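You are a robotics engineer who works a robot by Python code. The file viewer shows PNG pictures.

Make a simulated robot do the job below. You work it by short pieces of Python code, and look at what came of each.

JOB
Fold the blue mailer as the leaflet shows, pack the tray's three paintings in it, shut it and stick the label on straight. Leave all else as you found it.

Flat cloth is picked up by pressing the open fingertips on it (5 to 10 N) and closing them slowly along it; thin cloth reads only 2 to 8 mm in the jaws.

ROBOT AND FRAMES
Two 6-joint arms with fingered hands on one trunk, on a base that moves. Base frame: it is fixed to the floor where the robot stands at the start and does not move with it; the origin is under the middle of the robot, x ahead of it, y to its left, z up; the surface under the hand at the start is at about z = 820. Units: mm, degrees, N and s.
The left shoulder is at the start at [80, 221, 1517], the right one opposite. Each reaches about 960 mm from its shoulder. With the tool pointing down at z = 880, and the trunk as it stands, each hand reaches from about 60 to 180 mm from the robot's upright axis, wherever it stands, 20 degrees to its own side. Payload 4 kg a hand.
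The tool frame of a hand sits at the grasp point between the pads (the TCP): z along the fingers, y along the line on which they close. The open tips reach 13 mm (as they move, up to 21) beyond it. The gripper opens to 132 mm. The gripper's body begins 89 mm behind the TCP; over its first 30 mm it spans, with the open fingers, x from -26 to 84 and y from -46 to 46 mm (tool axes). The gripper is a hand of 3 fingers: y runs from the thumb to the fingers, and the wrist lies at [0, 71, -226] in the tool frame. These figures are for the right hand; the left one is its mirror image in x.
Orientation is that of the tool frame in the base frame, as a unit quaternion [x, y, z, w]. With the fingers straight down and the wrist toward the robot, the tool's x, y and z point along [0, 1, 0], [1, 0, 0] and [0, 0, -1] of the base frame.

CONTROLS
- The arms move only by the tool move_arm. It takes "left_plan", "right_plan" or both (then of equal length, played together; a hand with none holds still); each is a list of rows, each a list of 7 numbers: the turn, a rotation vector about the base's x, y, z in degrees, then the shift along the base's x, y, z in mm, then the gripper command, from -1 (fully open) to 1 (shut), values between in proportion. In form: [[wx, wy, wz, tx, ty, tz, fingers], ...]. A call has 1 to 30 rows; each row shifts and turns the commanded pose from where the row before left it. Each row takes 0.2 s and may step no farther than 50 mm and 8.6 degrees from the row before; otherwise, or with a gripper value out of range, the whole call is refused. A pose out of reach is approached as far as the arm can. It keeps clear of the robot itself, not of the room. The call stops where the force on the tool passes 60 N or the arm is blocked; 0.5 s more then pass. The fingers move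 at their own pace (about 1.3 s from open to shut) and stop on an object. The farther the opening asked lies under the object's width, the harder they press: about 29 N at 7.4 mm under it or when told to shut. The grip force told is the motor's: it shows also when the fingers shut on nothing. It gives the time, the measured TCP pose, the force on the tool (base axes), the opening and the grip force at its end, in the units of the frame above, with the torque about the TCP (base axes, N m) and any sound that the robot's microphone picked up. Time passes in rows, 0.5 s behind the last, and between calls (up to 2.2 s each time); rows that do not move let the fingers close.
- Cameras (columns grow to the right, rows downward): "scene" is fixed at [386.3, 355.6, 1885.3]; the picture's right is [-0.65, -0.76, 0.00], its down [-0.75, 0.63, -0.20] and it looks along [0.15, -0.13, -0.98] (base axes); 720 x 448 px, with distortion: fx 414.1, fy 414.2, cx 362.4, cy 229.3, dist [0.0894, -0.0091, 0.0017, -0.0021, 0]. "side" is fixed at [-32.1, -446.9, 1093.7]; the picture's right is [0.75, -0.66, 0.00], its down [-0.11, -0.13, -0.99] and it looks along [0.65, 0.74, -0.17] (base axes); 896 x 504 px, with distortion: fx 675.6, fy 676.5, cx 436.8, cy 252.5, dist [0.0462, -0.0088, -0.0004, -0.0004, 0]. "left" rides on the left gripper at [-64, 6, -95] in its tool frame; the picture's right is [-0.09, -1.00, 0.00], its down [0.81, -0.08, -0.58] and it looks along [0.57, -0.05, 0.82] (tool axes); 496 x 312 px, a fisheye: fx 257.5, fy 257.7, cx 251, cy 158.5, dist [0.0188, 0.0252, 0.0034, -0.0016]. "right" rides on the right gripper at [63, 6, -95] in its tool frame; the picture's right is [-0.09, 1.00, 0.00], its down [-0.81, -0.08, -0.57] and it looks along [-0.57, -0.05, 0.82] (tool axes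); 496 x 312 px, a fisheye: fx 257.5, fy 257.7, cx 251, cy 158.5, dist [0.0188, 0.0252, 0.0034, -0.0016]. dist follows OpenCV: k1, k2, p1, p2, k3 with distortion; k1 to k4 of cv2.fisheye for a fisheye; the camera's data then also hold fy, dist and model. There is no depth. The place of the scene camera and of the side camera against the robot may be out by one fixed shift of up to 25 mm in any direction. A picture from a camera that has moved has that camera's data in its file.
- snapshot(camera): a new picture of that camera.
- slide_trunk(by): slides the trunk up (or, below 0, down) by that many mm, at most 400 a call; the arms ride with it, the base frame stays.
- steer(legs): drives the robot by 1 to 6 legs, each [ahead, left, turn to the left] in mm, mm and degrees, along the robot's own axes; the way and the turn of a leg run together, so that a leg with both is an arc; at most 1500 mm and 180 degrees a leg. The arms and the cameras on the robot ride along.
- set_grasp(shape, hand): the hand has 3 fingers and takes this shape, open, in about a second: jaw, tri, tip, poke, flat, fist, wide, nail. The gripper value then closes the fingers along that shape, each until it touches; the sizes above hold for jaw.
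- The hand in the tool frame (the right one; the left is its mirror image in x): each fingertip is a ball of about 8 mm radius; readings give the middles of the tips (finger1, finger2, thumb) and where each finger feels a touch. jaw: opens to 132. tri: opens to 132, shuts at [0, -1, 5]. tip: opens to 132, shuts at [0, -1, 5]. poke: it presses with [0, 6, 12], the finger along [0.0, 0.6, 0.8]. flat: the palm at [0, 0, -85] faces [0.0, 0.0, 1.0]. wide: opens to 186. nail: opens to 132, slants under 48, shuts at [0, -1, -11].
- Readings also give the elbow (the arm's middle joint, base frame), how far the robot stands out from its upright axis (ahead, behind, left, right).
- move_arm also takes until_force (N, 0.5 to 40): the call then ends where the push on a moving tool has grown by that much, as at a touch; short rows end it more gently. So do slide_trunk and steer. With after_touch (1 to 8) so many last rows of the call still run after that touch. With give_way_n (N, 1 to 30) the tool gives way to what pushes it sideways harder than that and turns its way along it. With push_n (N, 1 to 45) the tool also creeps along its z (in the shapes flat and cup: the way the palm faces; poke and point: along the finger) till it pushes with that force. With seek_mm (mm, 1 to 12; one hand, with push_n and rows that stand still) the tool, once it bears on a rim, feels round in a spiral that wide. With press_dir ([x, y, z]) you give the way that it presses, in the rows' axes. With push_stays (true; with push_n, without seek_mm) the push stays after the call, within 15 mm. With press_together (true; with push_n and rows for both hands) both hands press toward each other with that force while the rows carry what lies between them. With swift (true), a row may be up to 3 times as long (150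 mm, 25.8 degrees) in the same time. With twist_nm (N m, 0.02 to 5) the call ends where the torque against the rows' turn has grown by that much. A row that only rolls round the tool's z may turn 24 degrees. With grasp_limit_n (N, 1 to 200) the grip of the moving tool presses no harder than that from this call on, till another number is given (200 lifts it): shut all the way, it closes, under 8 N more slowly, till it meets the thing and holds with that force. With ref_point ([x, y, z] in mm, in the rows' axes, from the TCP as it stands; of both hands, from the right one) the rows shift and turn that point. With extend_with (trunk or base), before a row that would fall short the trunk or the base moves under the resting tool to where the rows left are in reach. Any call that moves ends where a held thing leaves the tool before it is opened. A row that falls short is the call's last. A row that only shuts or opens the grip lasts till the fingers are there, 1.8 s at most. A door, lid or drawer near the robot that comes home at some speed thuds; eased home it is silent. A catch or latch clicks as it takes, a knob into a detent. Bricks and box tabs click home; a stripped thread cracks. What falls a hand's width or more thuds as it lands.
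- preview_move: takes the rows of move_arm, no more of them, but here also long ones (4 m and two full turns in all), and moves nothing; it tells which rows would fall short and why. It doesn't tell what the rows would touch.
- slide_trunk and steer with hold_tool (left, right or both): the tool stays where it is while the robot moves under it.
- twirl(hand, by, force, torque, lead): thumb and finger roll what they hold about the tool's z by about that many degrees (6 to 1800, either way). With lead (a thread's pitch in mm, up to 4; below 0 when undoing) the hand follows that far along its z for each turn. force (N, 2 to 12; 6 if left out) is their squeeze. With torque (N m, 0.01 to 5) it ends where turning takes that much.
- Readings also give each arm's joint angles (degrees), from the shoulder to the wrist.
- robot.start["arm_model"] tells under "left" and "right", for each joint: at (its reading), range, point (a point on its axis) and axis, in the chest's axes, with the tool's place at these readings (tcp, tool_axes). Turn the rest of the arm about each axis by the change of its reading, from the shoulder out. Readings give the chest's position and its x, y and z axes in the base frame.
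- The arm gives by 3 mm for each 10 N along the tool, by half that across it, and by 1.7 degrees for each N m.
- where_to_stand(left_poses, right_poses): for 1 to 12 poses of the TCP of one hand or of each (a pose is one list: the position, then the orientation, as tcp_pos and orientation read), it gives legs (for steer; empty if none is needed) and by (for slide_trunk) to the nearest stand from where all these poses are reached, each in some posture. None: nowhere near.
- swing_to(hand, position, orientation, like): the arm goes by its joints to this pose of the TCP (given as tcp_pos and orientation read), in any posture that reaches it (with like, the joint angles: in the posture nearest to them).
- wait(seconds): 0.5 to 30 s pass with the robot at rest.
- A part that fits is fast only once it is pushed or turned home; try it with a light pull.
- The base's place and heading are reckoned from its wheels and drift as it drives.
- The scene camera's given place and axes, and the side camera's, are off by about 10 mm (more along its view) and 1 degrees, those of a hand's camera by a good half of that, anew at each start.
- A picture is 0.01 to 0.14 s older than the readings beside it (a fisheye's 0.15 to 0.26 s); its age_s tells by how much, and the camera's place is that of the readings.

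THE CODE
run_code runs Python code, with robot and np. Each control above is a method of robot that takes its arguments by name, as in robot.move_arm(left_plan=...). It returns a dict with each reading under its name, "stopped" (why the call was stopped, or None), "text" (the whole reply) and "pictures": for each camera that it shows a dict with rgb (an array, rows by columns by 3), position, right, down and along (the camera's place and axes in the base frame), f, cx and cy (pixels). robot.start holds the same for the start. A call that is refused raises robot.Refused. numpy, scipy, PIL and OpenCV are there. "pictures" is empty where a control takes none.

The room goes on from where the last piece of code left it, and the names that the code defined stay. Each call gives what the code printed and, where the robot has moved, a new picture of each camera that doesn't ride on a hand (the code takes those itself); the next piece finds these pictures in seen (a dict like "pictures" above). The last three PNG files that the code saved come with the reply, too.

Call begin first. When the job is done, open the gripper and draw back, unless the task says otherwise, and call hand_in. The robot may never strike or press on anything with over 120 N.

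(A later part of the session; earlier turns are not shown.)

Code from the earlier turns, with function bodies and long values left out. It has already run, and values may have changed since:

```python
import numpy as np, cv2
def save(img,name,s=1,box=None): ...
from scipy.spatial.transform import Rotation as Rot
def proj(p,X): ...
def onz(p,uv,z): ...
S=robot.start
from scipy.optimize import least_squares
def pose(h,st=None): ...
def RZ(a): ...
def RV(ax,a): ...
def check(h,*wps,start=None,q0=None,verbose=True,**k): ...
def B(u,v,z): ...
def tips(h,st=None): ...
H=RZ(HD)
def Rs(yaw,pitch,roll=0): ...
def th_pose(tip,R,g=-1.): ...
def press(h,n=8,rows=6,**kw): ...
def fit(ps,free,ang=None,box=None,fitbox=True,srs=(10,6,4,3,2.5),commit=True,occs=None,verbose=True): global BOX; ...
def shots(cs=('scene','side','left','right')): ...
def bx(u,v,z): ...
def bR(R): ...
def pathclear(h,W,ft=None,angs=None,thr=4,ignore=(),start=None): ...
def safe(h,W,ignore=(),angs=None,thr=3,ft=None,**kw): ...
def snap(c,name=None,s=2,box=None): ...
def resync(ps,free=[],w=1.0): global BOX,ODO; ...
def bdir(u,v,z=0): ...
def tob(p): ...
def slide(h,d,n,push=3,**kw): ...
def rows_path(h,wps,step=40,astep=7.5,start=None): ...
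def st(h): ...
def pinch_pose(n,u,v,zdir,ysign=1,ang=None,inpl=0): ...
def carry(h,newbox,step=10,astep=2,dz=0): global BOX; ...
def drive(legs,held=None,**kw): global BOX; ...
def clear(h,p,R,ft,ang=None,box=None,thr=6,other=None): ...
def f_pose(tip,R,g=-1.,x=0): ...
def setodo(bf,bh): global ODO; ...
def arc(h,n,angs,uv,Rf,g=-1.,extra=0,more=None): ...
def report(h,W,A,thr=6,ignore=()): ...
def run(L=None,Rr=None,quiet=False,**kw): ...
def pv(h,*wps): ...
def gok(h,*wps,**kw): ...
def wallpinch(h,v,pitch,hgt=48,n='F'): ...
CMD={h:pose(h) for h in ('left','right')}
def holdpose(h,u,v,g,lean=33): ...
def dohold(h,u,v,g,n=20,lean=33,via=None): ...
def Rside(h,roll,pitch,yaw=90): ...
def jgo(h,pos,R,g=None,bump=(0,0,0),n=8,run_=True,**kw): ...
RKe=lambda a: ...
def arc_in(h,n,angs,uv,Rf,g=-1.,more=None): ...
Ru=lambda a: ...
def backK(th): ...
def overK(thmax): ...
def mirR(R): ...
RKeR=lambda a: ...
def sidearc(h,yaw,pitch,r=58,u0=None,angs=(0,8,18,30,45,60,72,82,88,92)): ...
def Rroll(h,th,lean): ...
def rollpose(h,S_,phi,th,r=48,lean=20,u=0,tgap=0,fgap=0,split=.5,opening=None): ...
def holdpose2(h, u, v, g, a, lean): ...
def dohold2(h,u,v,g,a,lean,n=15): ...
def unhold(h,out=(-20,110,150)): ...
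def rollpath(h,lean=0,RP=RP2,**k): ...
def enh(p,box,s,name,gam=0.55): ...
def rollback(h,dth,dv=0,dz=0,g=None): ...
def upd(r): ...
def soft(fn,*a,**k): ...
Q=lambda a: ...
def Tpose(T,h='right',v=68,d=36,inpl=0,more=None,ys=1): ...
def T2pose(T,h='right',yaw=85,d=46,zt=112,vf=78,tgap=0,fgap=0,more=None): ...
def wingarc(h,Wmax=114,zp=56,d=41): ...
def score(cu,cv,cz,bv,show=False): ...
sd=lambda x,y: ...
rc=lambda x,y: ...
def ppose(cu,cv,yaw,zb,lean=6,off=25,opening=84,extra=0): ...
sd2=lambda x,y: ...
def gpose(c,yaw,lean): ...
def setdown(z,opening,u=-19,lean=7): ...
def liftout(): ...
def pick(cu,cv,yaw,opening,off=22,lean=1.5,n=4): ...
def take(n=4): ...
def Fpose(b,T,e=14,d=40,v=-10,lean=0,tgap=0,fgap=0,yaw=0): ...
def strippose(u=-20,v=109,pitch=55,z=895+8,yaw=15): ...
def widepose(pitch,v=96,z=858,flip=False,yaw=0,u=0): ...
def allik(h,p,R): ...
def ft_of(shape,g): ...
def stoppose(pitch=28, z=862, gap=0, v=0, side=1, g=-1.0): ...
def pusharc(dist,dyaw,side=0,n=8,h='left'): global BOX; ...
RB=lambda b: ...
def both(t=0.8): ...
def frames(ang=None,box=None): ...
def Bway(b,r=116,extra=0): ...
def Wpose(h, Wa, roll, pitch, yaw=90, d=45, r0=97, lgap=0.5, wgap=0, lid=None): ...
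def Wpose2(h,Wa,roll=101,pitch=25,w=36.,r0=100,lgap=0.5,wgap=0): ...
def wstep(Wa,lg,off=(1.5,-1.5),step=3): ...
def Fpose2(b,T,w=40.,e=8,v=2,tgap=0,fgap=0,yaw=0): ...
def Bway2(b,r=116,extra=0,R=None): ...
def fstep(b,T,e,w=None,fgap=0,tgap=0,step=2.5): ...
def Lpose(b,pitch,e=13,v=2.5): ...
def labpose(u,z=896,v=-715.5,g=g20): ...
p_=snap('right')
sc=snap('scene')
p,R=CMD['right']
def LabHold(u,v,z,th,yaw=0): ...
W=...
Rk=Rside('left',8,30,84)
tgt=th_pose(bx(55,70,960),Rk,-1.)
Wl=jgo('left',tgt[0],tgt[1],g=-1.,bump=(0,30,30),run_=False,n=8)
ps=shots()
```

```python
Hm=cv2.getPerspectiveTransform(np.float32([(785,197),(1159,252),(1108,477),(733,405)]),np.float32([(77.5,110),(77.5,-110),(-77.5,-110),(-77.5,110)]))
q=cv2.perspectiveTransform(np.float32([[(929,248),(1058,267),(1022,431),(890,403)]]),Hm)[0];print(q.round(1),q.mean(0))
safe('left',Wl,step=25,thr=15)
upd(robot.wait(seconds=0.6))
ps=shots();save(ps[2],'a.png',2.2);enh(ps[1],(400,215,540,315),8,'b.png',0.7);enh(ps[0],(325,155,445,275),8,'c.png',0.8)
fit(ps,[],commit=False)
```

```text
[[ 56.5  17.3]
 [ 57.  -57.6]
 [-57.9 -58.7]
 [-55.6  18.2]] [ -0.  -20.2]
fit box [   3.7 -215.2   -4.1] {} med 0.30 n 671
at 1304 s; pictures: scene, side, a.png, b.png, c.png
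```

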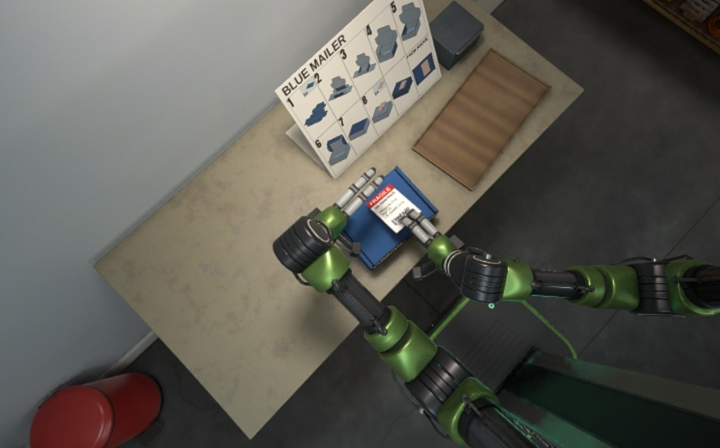

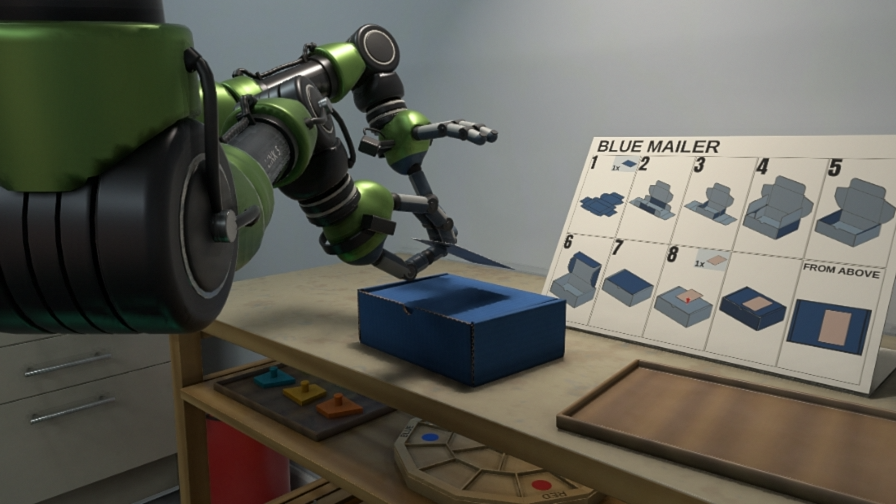

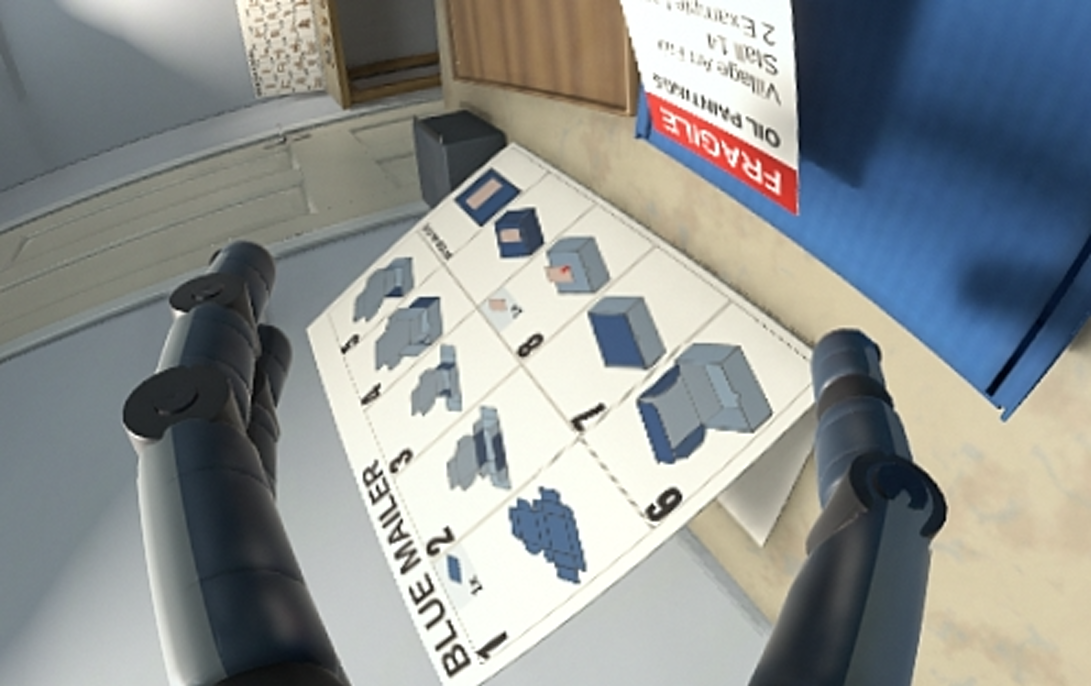

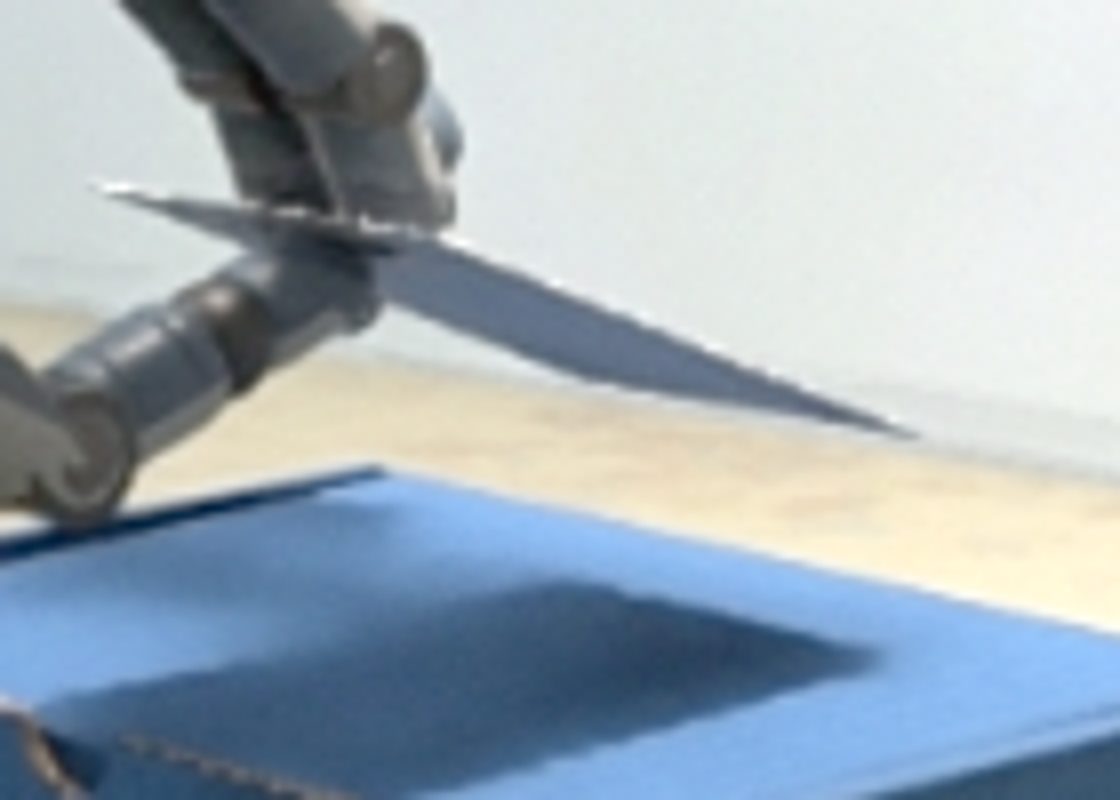

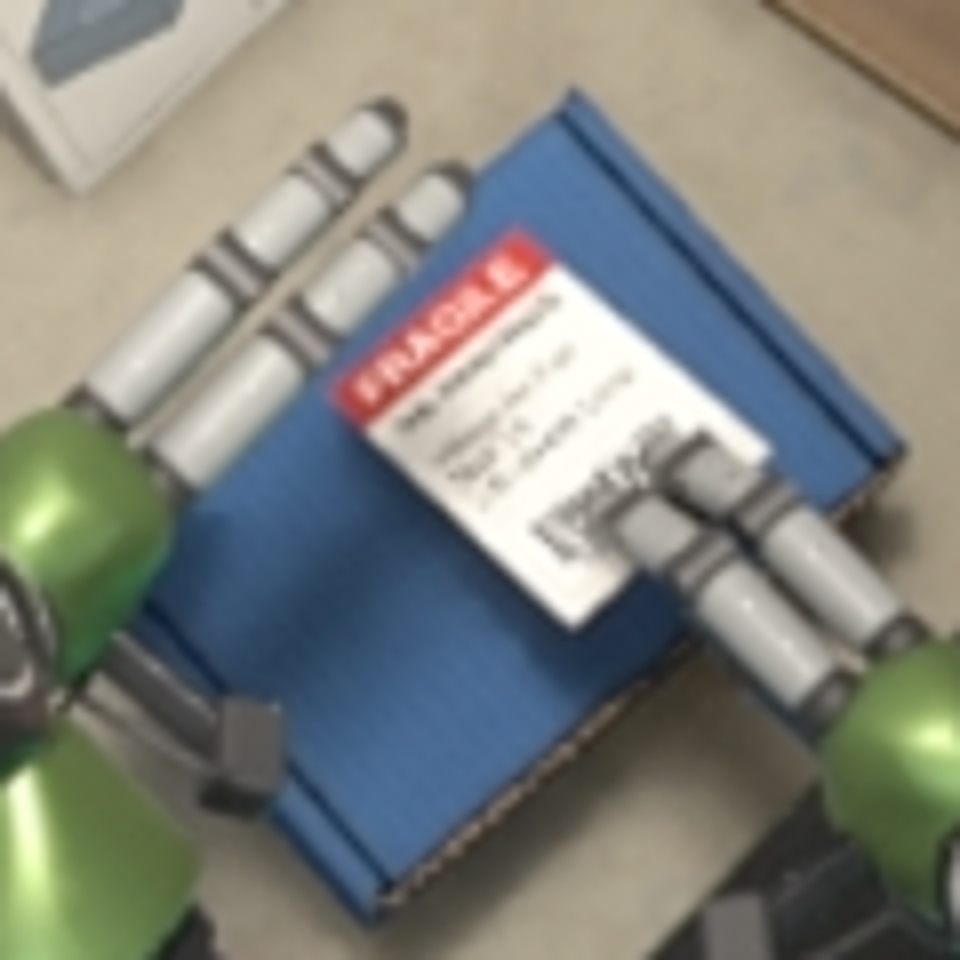

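```python
BOX=np.array([3.5,-215.6,-4.4])
LCORN={'FL':(57,38),'FR':(57,-38),'NL':(-57,38),'NR':(-57,-38)}
def zp(o,s,xy): return np.array([o[0]+xy[0]/s-0.5,o[1]+xy[1]/s-0.5])
def labpts(x,keys):
    R=RZ(x[3])@RV([0,1,0],x[4])@RV([1,0,0],x[5])
    return np.array([bx(*(np.array(x[:3])+R@np.array([*LCORN[k],0.]))) for k in keys])
def labfit(obs,x0,fix=None):
    def res(x):
        r=[(proj(p,labpts(x,[k]))[0]-uv)*w for p,k,uv,w in obs]
        if fix: r.append(np.array([(x[i]-v)*10 for i,v in fix.items()]))
        return np.concatenate(r)
    r=least_squares(res,x0,loss='soft_l1');print('label',r.x.round(1),'res',r.fun.round(1));return r.x
obs=[(ps[0],k,zp((325,155),8,xy),1.5) for k,xy in (('FL',(329,388)),('FR',(520,226)),('NL',(575,631)),('NR',(772,447)))]
obs+=[(ps[1],k,zp((400,215),8,xy),1) for k,xy in (('NL',(88,185)),('FR',(925,438)),('FL',(590,380)))]
obs2=[(ps[2],k,np.array(rc(*xy)).ravel(),0.6) for k,xy in (('FL',(799,217)),('FR',(650,128)))]
x=labfit(obs,[0,-20,950,0,20,0]);print(tob(labpts(x,list(LCORN))).round(1))
x2=labfit(obs+obs2,x);print(tob(labpts(x2,list(LCORN))).round(1))
print('box corners scene',tob(onz(ps[0],np.array([zp((325,155),8,xy) for xy in ((573,88),(42,530),(910,447))]),895)).round(1))
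print('box corners left',tob(onz(ps[2],np.array([np.array(rc(*xy)).ravel() for xy in ((1004,420),(636,137))]),894)).round(1))
print(tob(tips('right')).round(1))
```

```text
label [ -6.  -18.7 949.   -0.6  22.8  -1.6] res [ 0.1  0.9 -0.3  0.8 -0.1 -0.6  0.2  1.2  0.3 -0.1  1.5 -0.4  0.1  0.1]
[[ 46.5  18.8 926. ]
 [ 46.6 -57.2 927.9]
 [-58.6  19.8 970.1]
 [-58.5 -56.1 972. ]]
label [ -5.8 -18.2 948.6  -0.3  23.   -1.4] res [-0.2  1.3 -0.8  1.1 -0.2 -0.5 -0.1  1.1  0.2 -0.   1.2  0.  -0.3  0.3 -2.7 -0.7 -0.3  0.3]
[[ 46.5  19.5 925.5]
 [ 46.8 -56.4 927.2]
 [-58.5  20.1 970. ]
 [-58.1 -55.9 971.7]]
box corners scene [[  76.1 -109.8  895. ]
 [  77.9  108.2  895. ]
 [ -78.4 -109.9  895. ]]
box corners left [[  77.   111.3  894. ]
 [  75.1 -105.6  894. ]]
[[-42.9  -7.9 969.2]
 [-42.4 -31.9 970.1]
 [-49.5 -20.2 958.2]]
at 1304 s; pictures: none, as the robot has not moved
```

```python
p,R=pose('right')
xl=np.array([-6.0,-18.6,949.0,-0.45,22.9,-1.5])
def labT(x): return bx(*x[:3]),H@RZ(BOX[2])@RZ(x[3])@RV([0,1,0],x[4])@RV([1,0,0],x[5])
pl,Rlab=labT(xl);Lp=R.T@(pl-p);LR=R.T@Rlab   # label in the tool frame
print(Lp.round(1),LR.round(3))
def placepose(tilt,zf,uf=56.3,v=-20.2,yaw=0,roll=0):
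    c=np.array([uf-57*np.cos(np.radians(tilt)),v,zf+57*np.sin(np.radians(tilt))])
    pl,Rl=labT([*c,yaw,tilt,roll]);R=Rl@LR.T
    return (pl-R@Lp,R,1.)
ftc=((6.5,4.5),(-6.5,3))
for t in (23,21,19,17):
    w=placepose(t,895.7);print(t,tob(w[0]).round(1),clear('right',w[0],w[1],ftc,{'lid':91.1},thr=14),pv('right',w))
```

```text
[ 2.  -1.5 46.5] [[ 0.   1.   0. ]
 [-0.1 -0.   1. ]
 [ 1.  -0.   0.1]]
23 [-39.9 -22.  934. ] {'F:t1': 8.0, 'F:t2': 7.0, 'lid:t1': 12.0, 'lid:t2': 12.0, 'T:t1': 12.0, 'T:t2': 12.0} None
21 [-41.2 -22.  930.6] {'F:t1': 4.0, 'F:t2': 3.0, 'lid:t1': 9.0, 'lid:t2': 8.0, 'T:t1': 9.0, 'T:t2': 8.0} None
19 [-42.3 -22.  927.2] {'F:t1': 2.0, 'F:t2': -1.0, 'F:t3': 10.0, 'lid:t1': 6.0, 'lid:t2': 4.0, 'lid:t3': 10.0, 'T:t1': 6.0, 'T:t2': 4.0, 'T:t3': 12.0} None
17 [-43.4 -22.  923.7] {'F:t1': 1.0, 'F:t2': -5.0, 'F:t3': 7.0, 'lid:t1': 4.0, 'lid:t2': -1.0, 'lid:t3': 6.0, 'T:t1': 4.0, 'T:t2': -1.0, 'T:t3': 8.0} None
at 1304 s; pictures: scene, side
```

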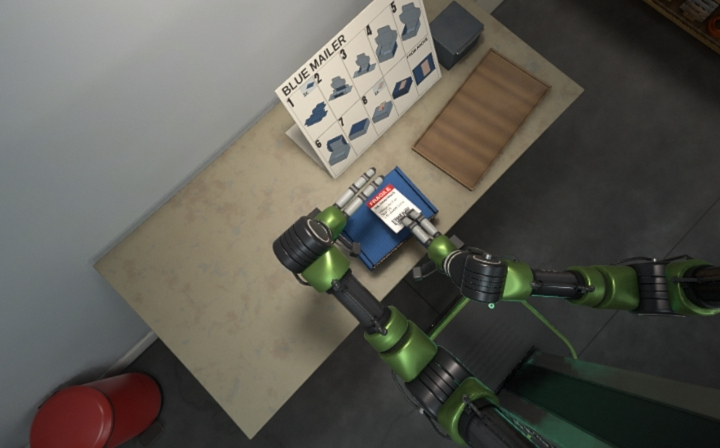

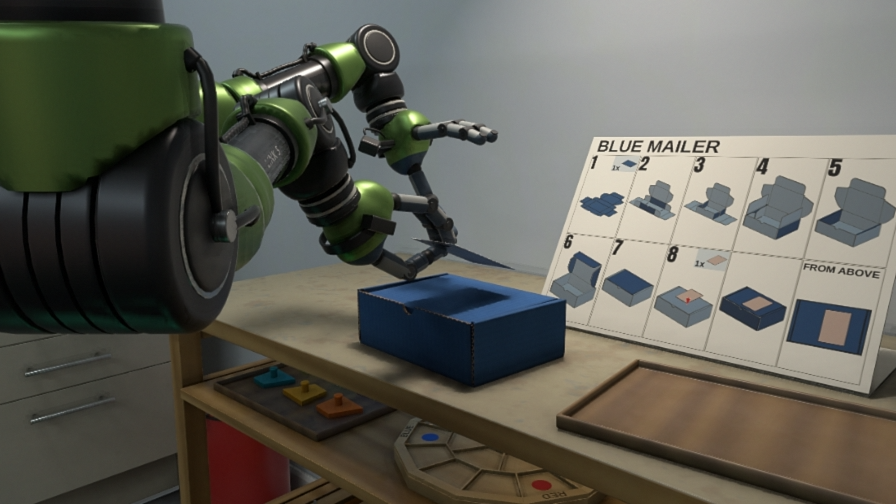

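```python
gok('right',placepose(23,915),placepose(23,902),step=4,astep=1,quiet=True)
safe('left',[th_pose(bx(40,62,935),Rk,-1.)],step=6,thr=8)
upd(robot.wait(seconds=1.0));print(both())
ps=shots();save(ps[2],'a.png',2.2);enh(ps[1],(400,235,540,335),8,'b.png',0.7);enh(ps[0],(325,155,445,275),8,'c.png',0.8)
p,R=pose('right');c=p+R@Lp;Rr_=R@LR
PRED={k:c+Rr_@np.array([*v,0.]) for k,v in LCORN.items()}
for k,v in PRED.items(): print(k,tob(v).round(1),'scene',((proj(ps[0],v[None])[0]+0.5-[325,155])*8).round(),'side',((proj(ps[1],v[None])[0]+0.5-[400,235])*8).round(),'left',((proj(ps[2],v[None])[0]+0.5)*2.2).round())
```

```text
[array([0.1, 0. , 0. ]), array([ 0.4, -0.1,  0.2])]
FL [ 57.7  17.7 903.5] scene [308. 383.] side [643. 345.] left [783. 287.]
FR [ 57.3 -58.3 903.5] scene [493. 227.] side [987. 420.] left [653. 189.]
NL [-47.2  18.1 948.2] scene [546. 609.] side [157. 160.] left [760. -43.]
NR [-47.6 -57.9 948.1] scene [740. 441.] side [498. 228.] left [574. -72.]
at 1310 s; pictures: scene, side, a.png, b.png, c.png
```

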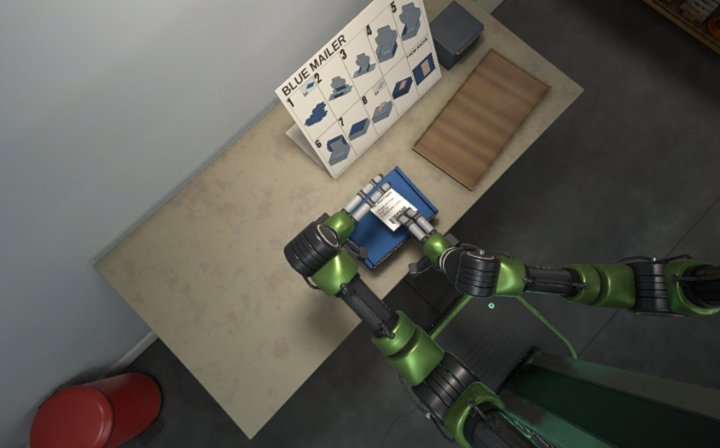

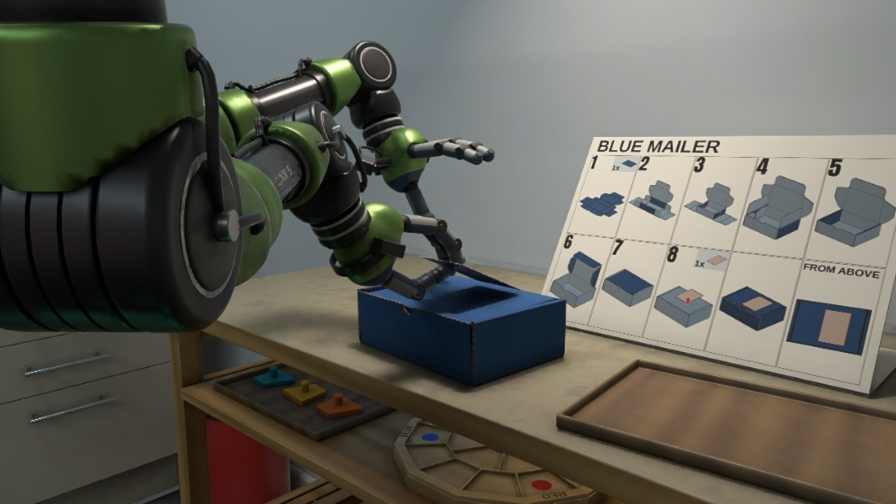

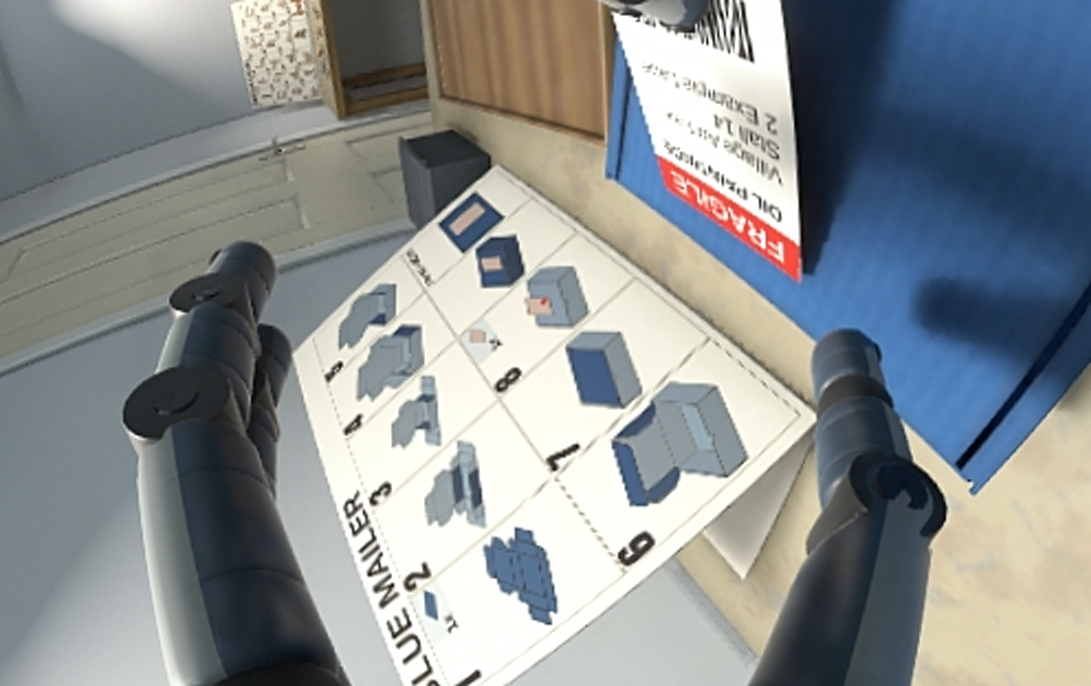

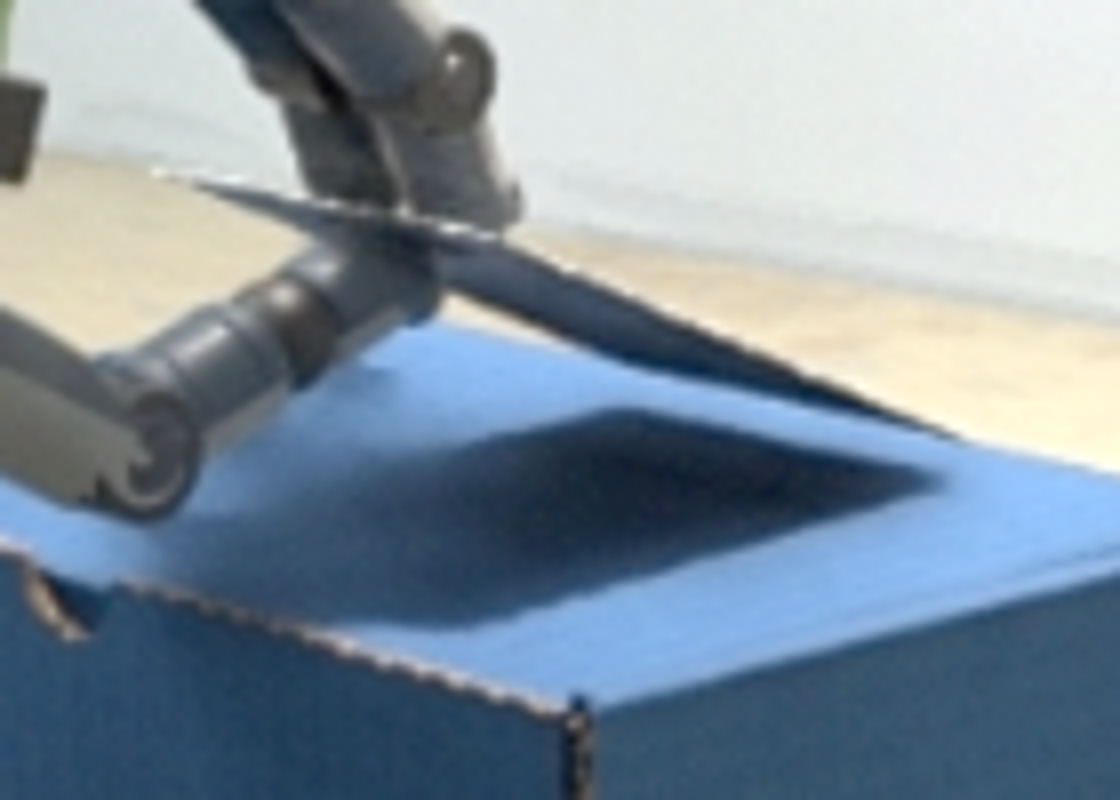

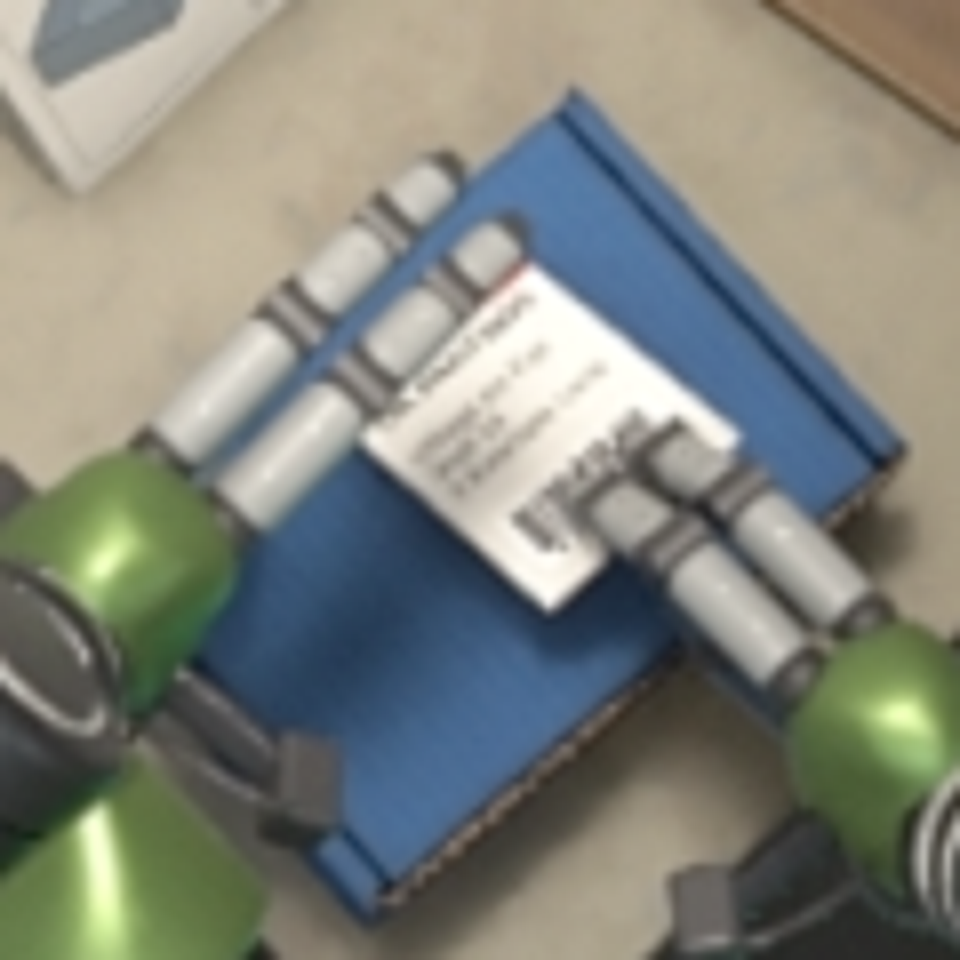

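```python
obs=[(ps[0],k,zp((325,155),8,xy),1.5) for k,xy in (('NL',(549,614)),('NR',(742,437)))]
obs+=[(ps[1],k,zp((400,235),8,xy),1) for k,xy in (('NL',(150,175)),('NR',(495,238)),('FR',(970,442)),('FL',(630,367)))]
obs2=[(ps[2],k,np.array(rc(*xy)).ravel(),0.7) for k,xy in (('FL',(800,283)),('FR',(667,188)))]
x=labfit(obs,[4,-20,924,0,23,0]);print(tob(labpts(x,list(LCORN))).round(1))
x2=labfit(obs+obs2,x);print(tob(labpts(x2,list(LCORN))).round(1))
for z in (899,901): print('far edge by left cam at',z,tob(onz(ps[2],np.array([np.array(rc(*xy)).ravel() for xy in ((800,283),(667,188))]),z)).round(1))
print('box corners left',tob(onz(ps[2],np.array([np.array(rc(*xy)).ravel() for xy in ((973,494),(606,178),(958,469),(617,179))]),895)).round(1))
# direction of the label's long edges and the box's edges in the scene picture
def ang2(a,b,za,zb):
    P_=[tob(onz(ps[0],zp((325,155),8,q)[None],z))[0] for q,z in ((a,za),(b,zb))];d=P_[1]-P_[0];return round(float(np.degrees(np.arctan2(d[1],d[0]))),1)
print('near edge',ang2((742,437),(549,614),946,946),'box back',ang2((573,88),(42,530),895,895),'right gap',ang2((884,467),(558,110),893,895))
save(snap('right'),'a.png',2.2)
```

```text
label [  3.6 -19.5 923.2   0.5  24.2  -0.3] res [ 0.1 -0.1 -0.2  1.1 -0.  -0.3  0.3  0.1  0.6 -0.1 -0.4  0.2]
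[[ 55.2  19.  899.7]
 [ 56.1 -57.  900. ]
 [-48.8  18.  946.3]
 [-47.9 -58.  946.7]]
label [  4.1 -18.5 922.7   1.2  24.4   0. ] res [-0.1 -0.  -0.8  0.9 -0.1 -0.3  0.7  0.3  0.   0.3 -1.2  0.4 -0.7 -0.3 -0.7  0.2]
[[ 55.2  20.6 899.1]
 [ 56.8 -55.4 899.1]
 [-48.6  18.4 946.3]
 [-47.  -57.6 946.3]]
far edge by left cam at 899 [[ 55.   21.4 899. ]
 [ 55.9 -54.3 899. ]]
far edge by left cam at 901 [[ 53.6  22.6 901. ]
 [ 54.5 -52.1 901. ]]
box corners left [[  76.5  110.5  895. ]
 [  75.1 -104.5  895. ]
 [  73.4  101.4  895. ]
 [  71.5  -95.2  895. ]]
near edge 91.4 box back 89.5 right gap -0.5
at 1310 s; pictures: a.png
```

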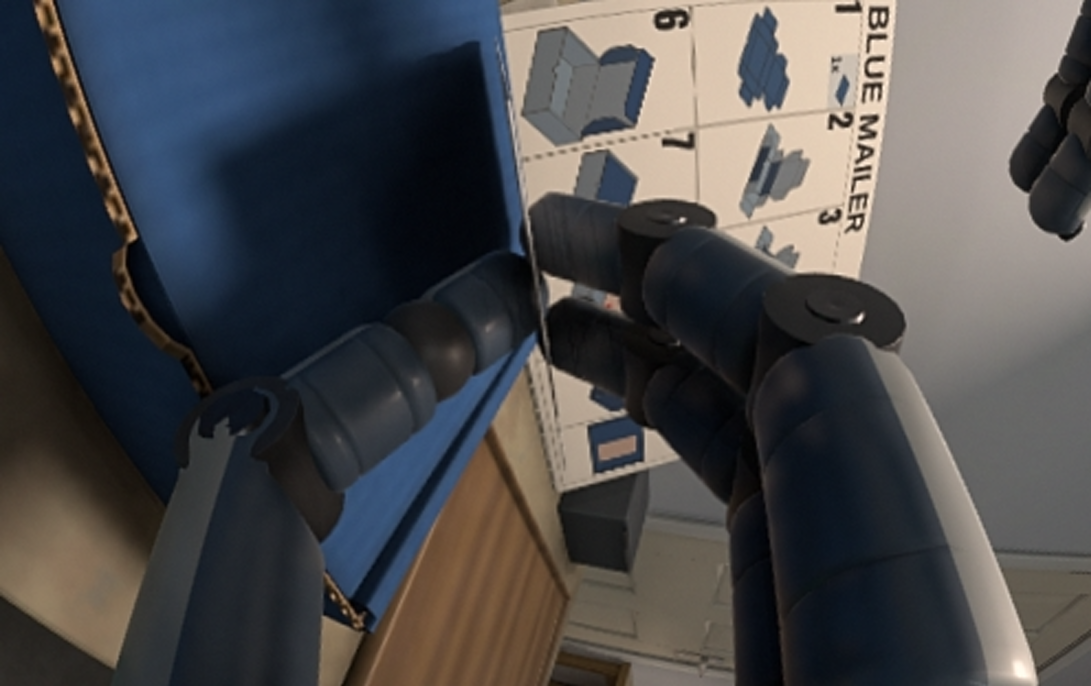

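```python
p,R=CMD['right'];c=bx(3.8,-19.3,923);Rr_=RZ(-1.0)
p2=c+Rr_@(p-c)+bdir(0.3,-1.0,0);R2=Rr_@R
gok('right',(p2,R2,1.),step=1,astep=0.5,quiet=True);print(both()[1],tob(pose('right')[0]).round(1))
for dz in (3,2.5):
    p,R=CMD['right'];gok('right',(p+[0,0,-dz],R,1.),step=1,quiet=True);print(both()[1],tob(pose('right')[0]).round(1))
ps=shots();save(ps[2],'a.png',2.2);enh(ps[1],(400,235,540,335),8,'b.png',0.7);enh(ps[0],(325,155,445,275),8,'c.png',0.8)
```

```text
[-0.3 -0.1 -0.1] [-39.2 -23.2 939.2]
[ 0.2 -0.1  0. ] [-41.2 -22.6 936.5]
[-0.  -0.  -0.1] [-40.4 -23.5 934.4]
at 1315 s; pictures: scene, side, a.png, b.png, c.png
```

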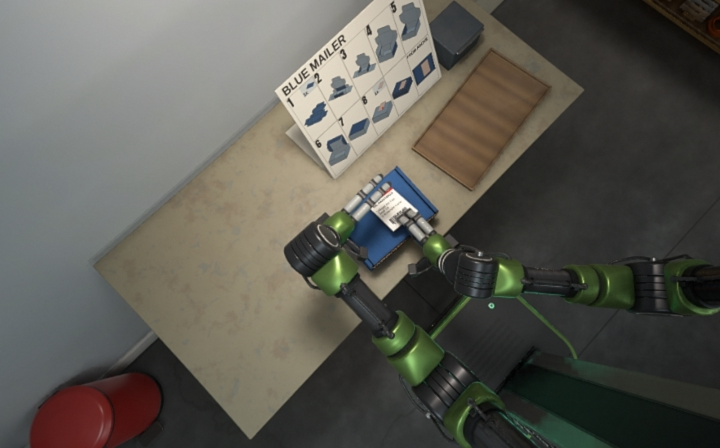

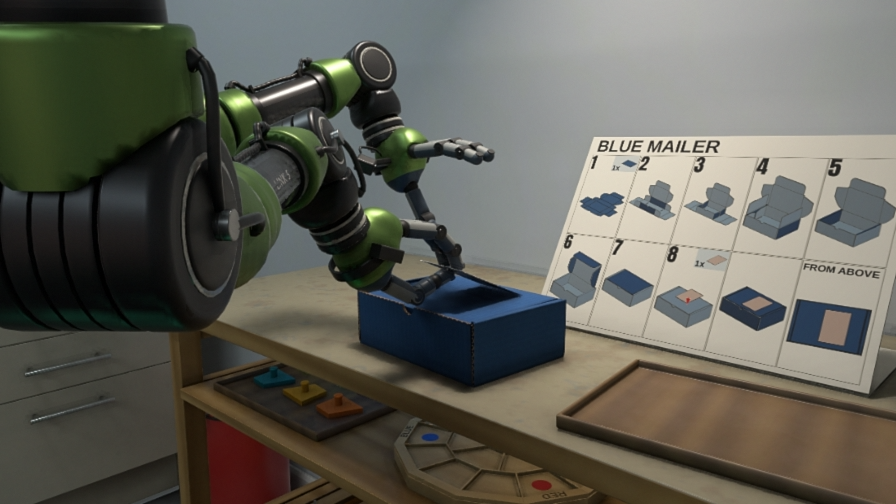

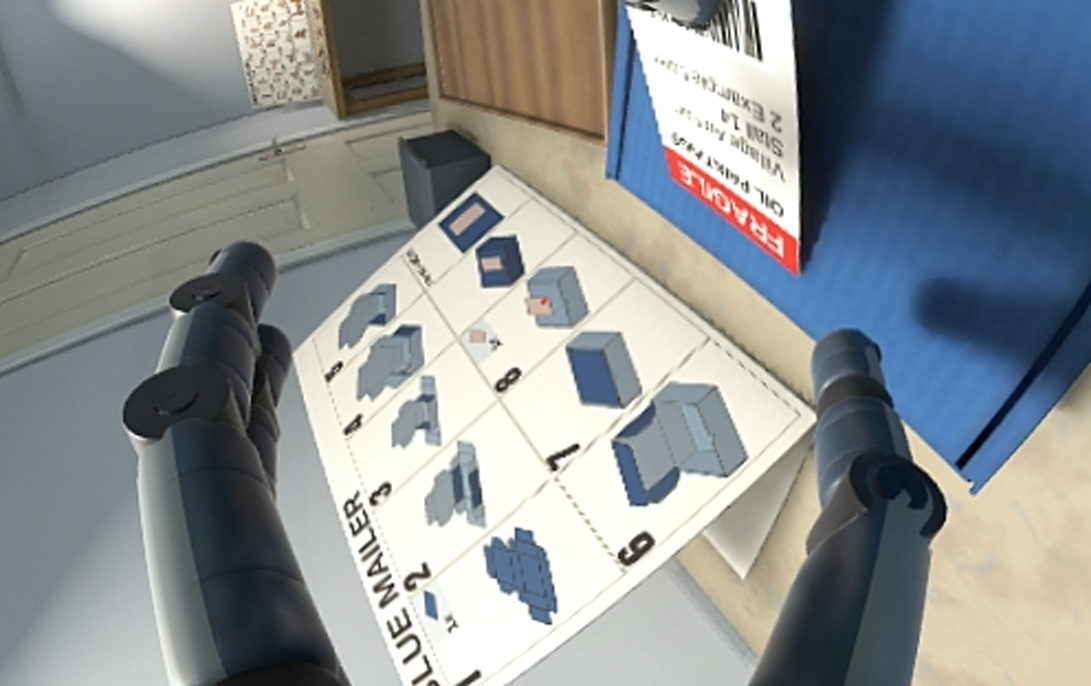

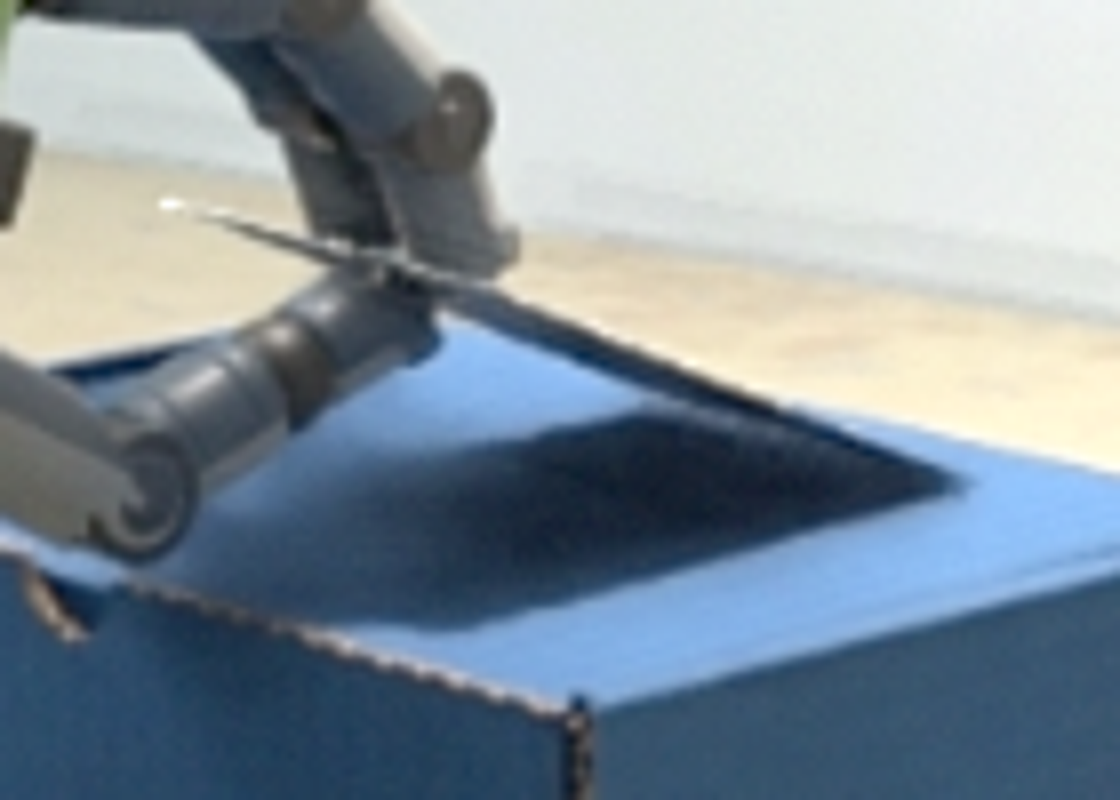

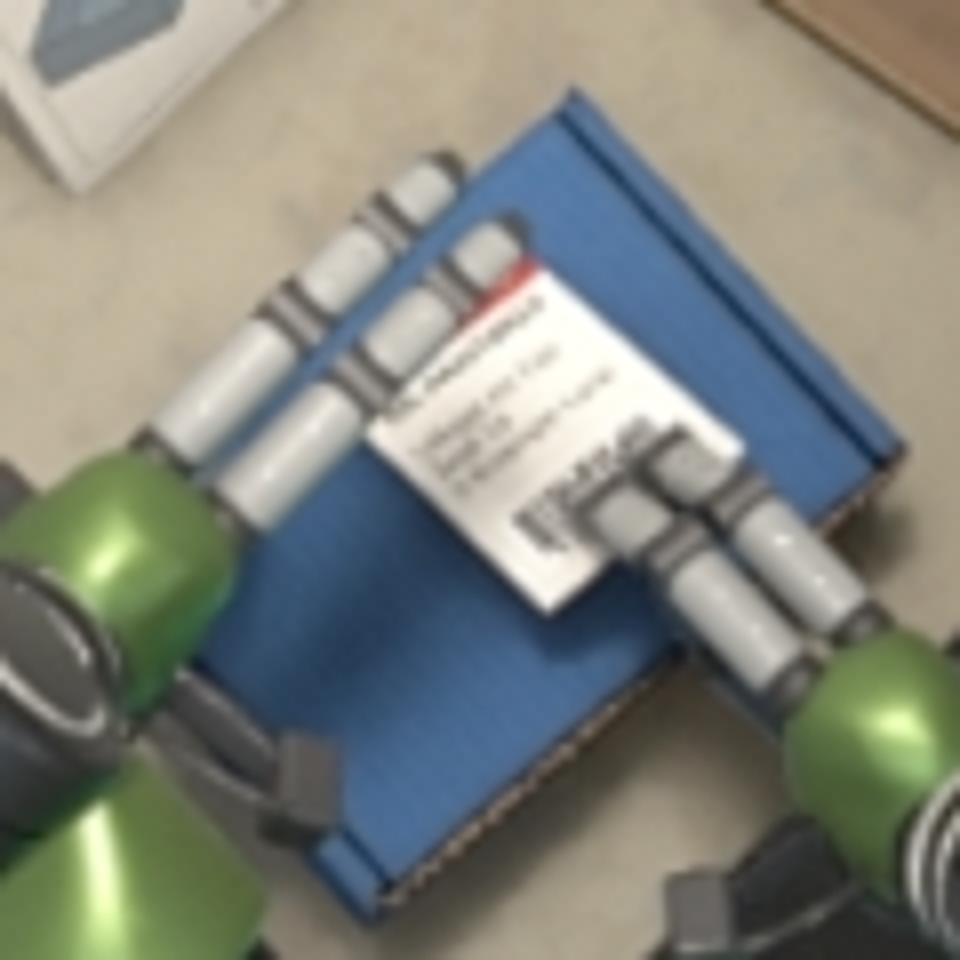

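```python
obs=[(ps[0],k,zp((325,155),8,xy),1.5) for k,xy in (('NL',(549,615)),('NR',(746,442)))]
obs+=[(ps[1],k,zp((400,235),8,xy),1) for k,xy in (('NL',(158,203)),('FR',(952,480)),('FL',(645,385)))]
obs2=[(ps[2],k,np.array(rc(*xy)).ravel(),0.7) for k,xy in (('FL',(798,275)),('FR',(672,177)))]
x=labfit(obs,[4,-20,920,0,23,0]);print(tob(labpts(x,list(LCORN))).round(1))
x2=labfit(obs+obs2,x);print(tob(labpts(x2,list(LCORN))).round(1))
for z in (895,897): print('far edge by left cam at',z,tob(onz(ps[2],np.array([np.array(rc(*xy)).ravel() for xy in ((798,275),(672,177))]),z)).round(1))
p,R=pose('right');print('pose err',(p-CMD['right'][0]).round(1),np.degrees(Rot.from_matrix(R@CMD['right'][1].T).as_rotvec())@H,S['right_fingertips'],S.get('right_touch'))
```

```text
label [  3.6 -20.9 918.1   0.4  23.4   2.2] res [ 0.4 -0.5 -0.5  1.3 -0.1 -0.2  3.5  0.  -0.9  0.1]
[[ 56.2  17.4 896.8]
 [ 55.6 -58.5 894.1]
 [-48.4  16.7 942. ]
 [-49.1 -59.2 939.4]]
label [  2.9 -20.8 918.    0.4  23.9   2.1] res [ 0.5 -0.2 -0.3  1.5 -0.4 -0.5  2.9  0.5 -1.4  0.6 -0.4  0.2 -0.3  0.6]
[[ 55.3  17.5 896.2]
 [ 54.6 -58.5 893.6]
 [-48.9  16.8 942.4]
 [-49.5 -59.1 939.8]]
far edge by left cam at 895 [[ 55.6  17.2 895. ]
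 [ 52.4 -56.5 895. ]]
far edge by left cam at 897 [[ 54.2  18.4 897. ]
 [ 51.1 -54.3 897. ]]
pose err [-0.7 -1.3 -0.4] [-0.1  0.1 -0.3] [[12.2, 7.0, 5.5], [-11.8, 7.1, 5.5], [-0.1, -6.4, 2.4]] [[11.4, 0.3, 3.5], [-11.4, 1.3, 3.5], [0.0, -0.3, 3.7]]
at 1315 s; pictures: none, as the robot has not moved
```

```python
p,R=CMD['right'];gok('right',(p+bdir(0.6,0,-1.2),R,1.),step=1,quiet=True)
Wl=[th_pose(bx(52,20,935),Rk,-1.),th_pose(bx(49,-20.5,925),Rk,-1.),th_pose(bx(49,-20.5,911),Rk,-1.)]
print(pathclear('left',Wl,thr=20))
safe('left',Wl,step=5,thr=5);st('left')
r=press('left',2.5,10,press_dir=[0,0,-1],quiet=True);print(r['stopped'],both());st('left');st('right')
ps=shots();save(ps[2],'a.png',2.2);enh(ps[1],(400,235,540,335),8,'b.png',0.7)
```

```text
{'lid:t3': (8.0, 2), 'OTHER:cam': (19.0, 2)}
left [[25.0, -98.0, 1038.0], [48.0, -95.0, 1041.0], [48.0, -22.0, 912.0]] F [0.3 0.5 0.1] [None, None, [-4.7, -83.8, 10.2]]
None [array([ 0.5, -0.1,  3.2]), array([-0.4, -0.1, -0.1])]
left [[26.0, -97.0, 1035.0], [49.0, -95.0, 1039.0], [49.0, -21.0, 909.0]] F [ 1.3 -0.4  2.6] [None, None, [-5.3, -82.3, 10.2]]
right [[-33.0, -12.0, 939.0], [-33.0, -36.0, 938.0], [-40.0, -24.0, 927.0]] F [-0.  -0.5 -0.5] [[11.5, 0.8, 3.8], [-11.4, 0.8, 3.5], [-0.5, 0.3, 4.1]]
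at 1324 s; pictures: scene, side, a.png, b.png
```

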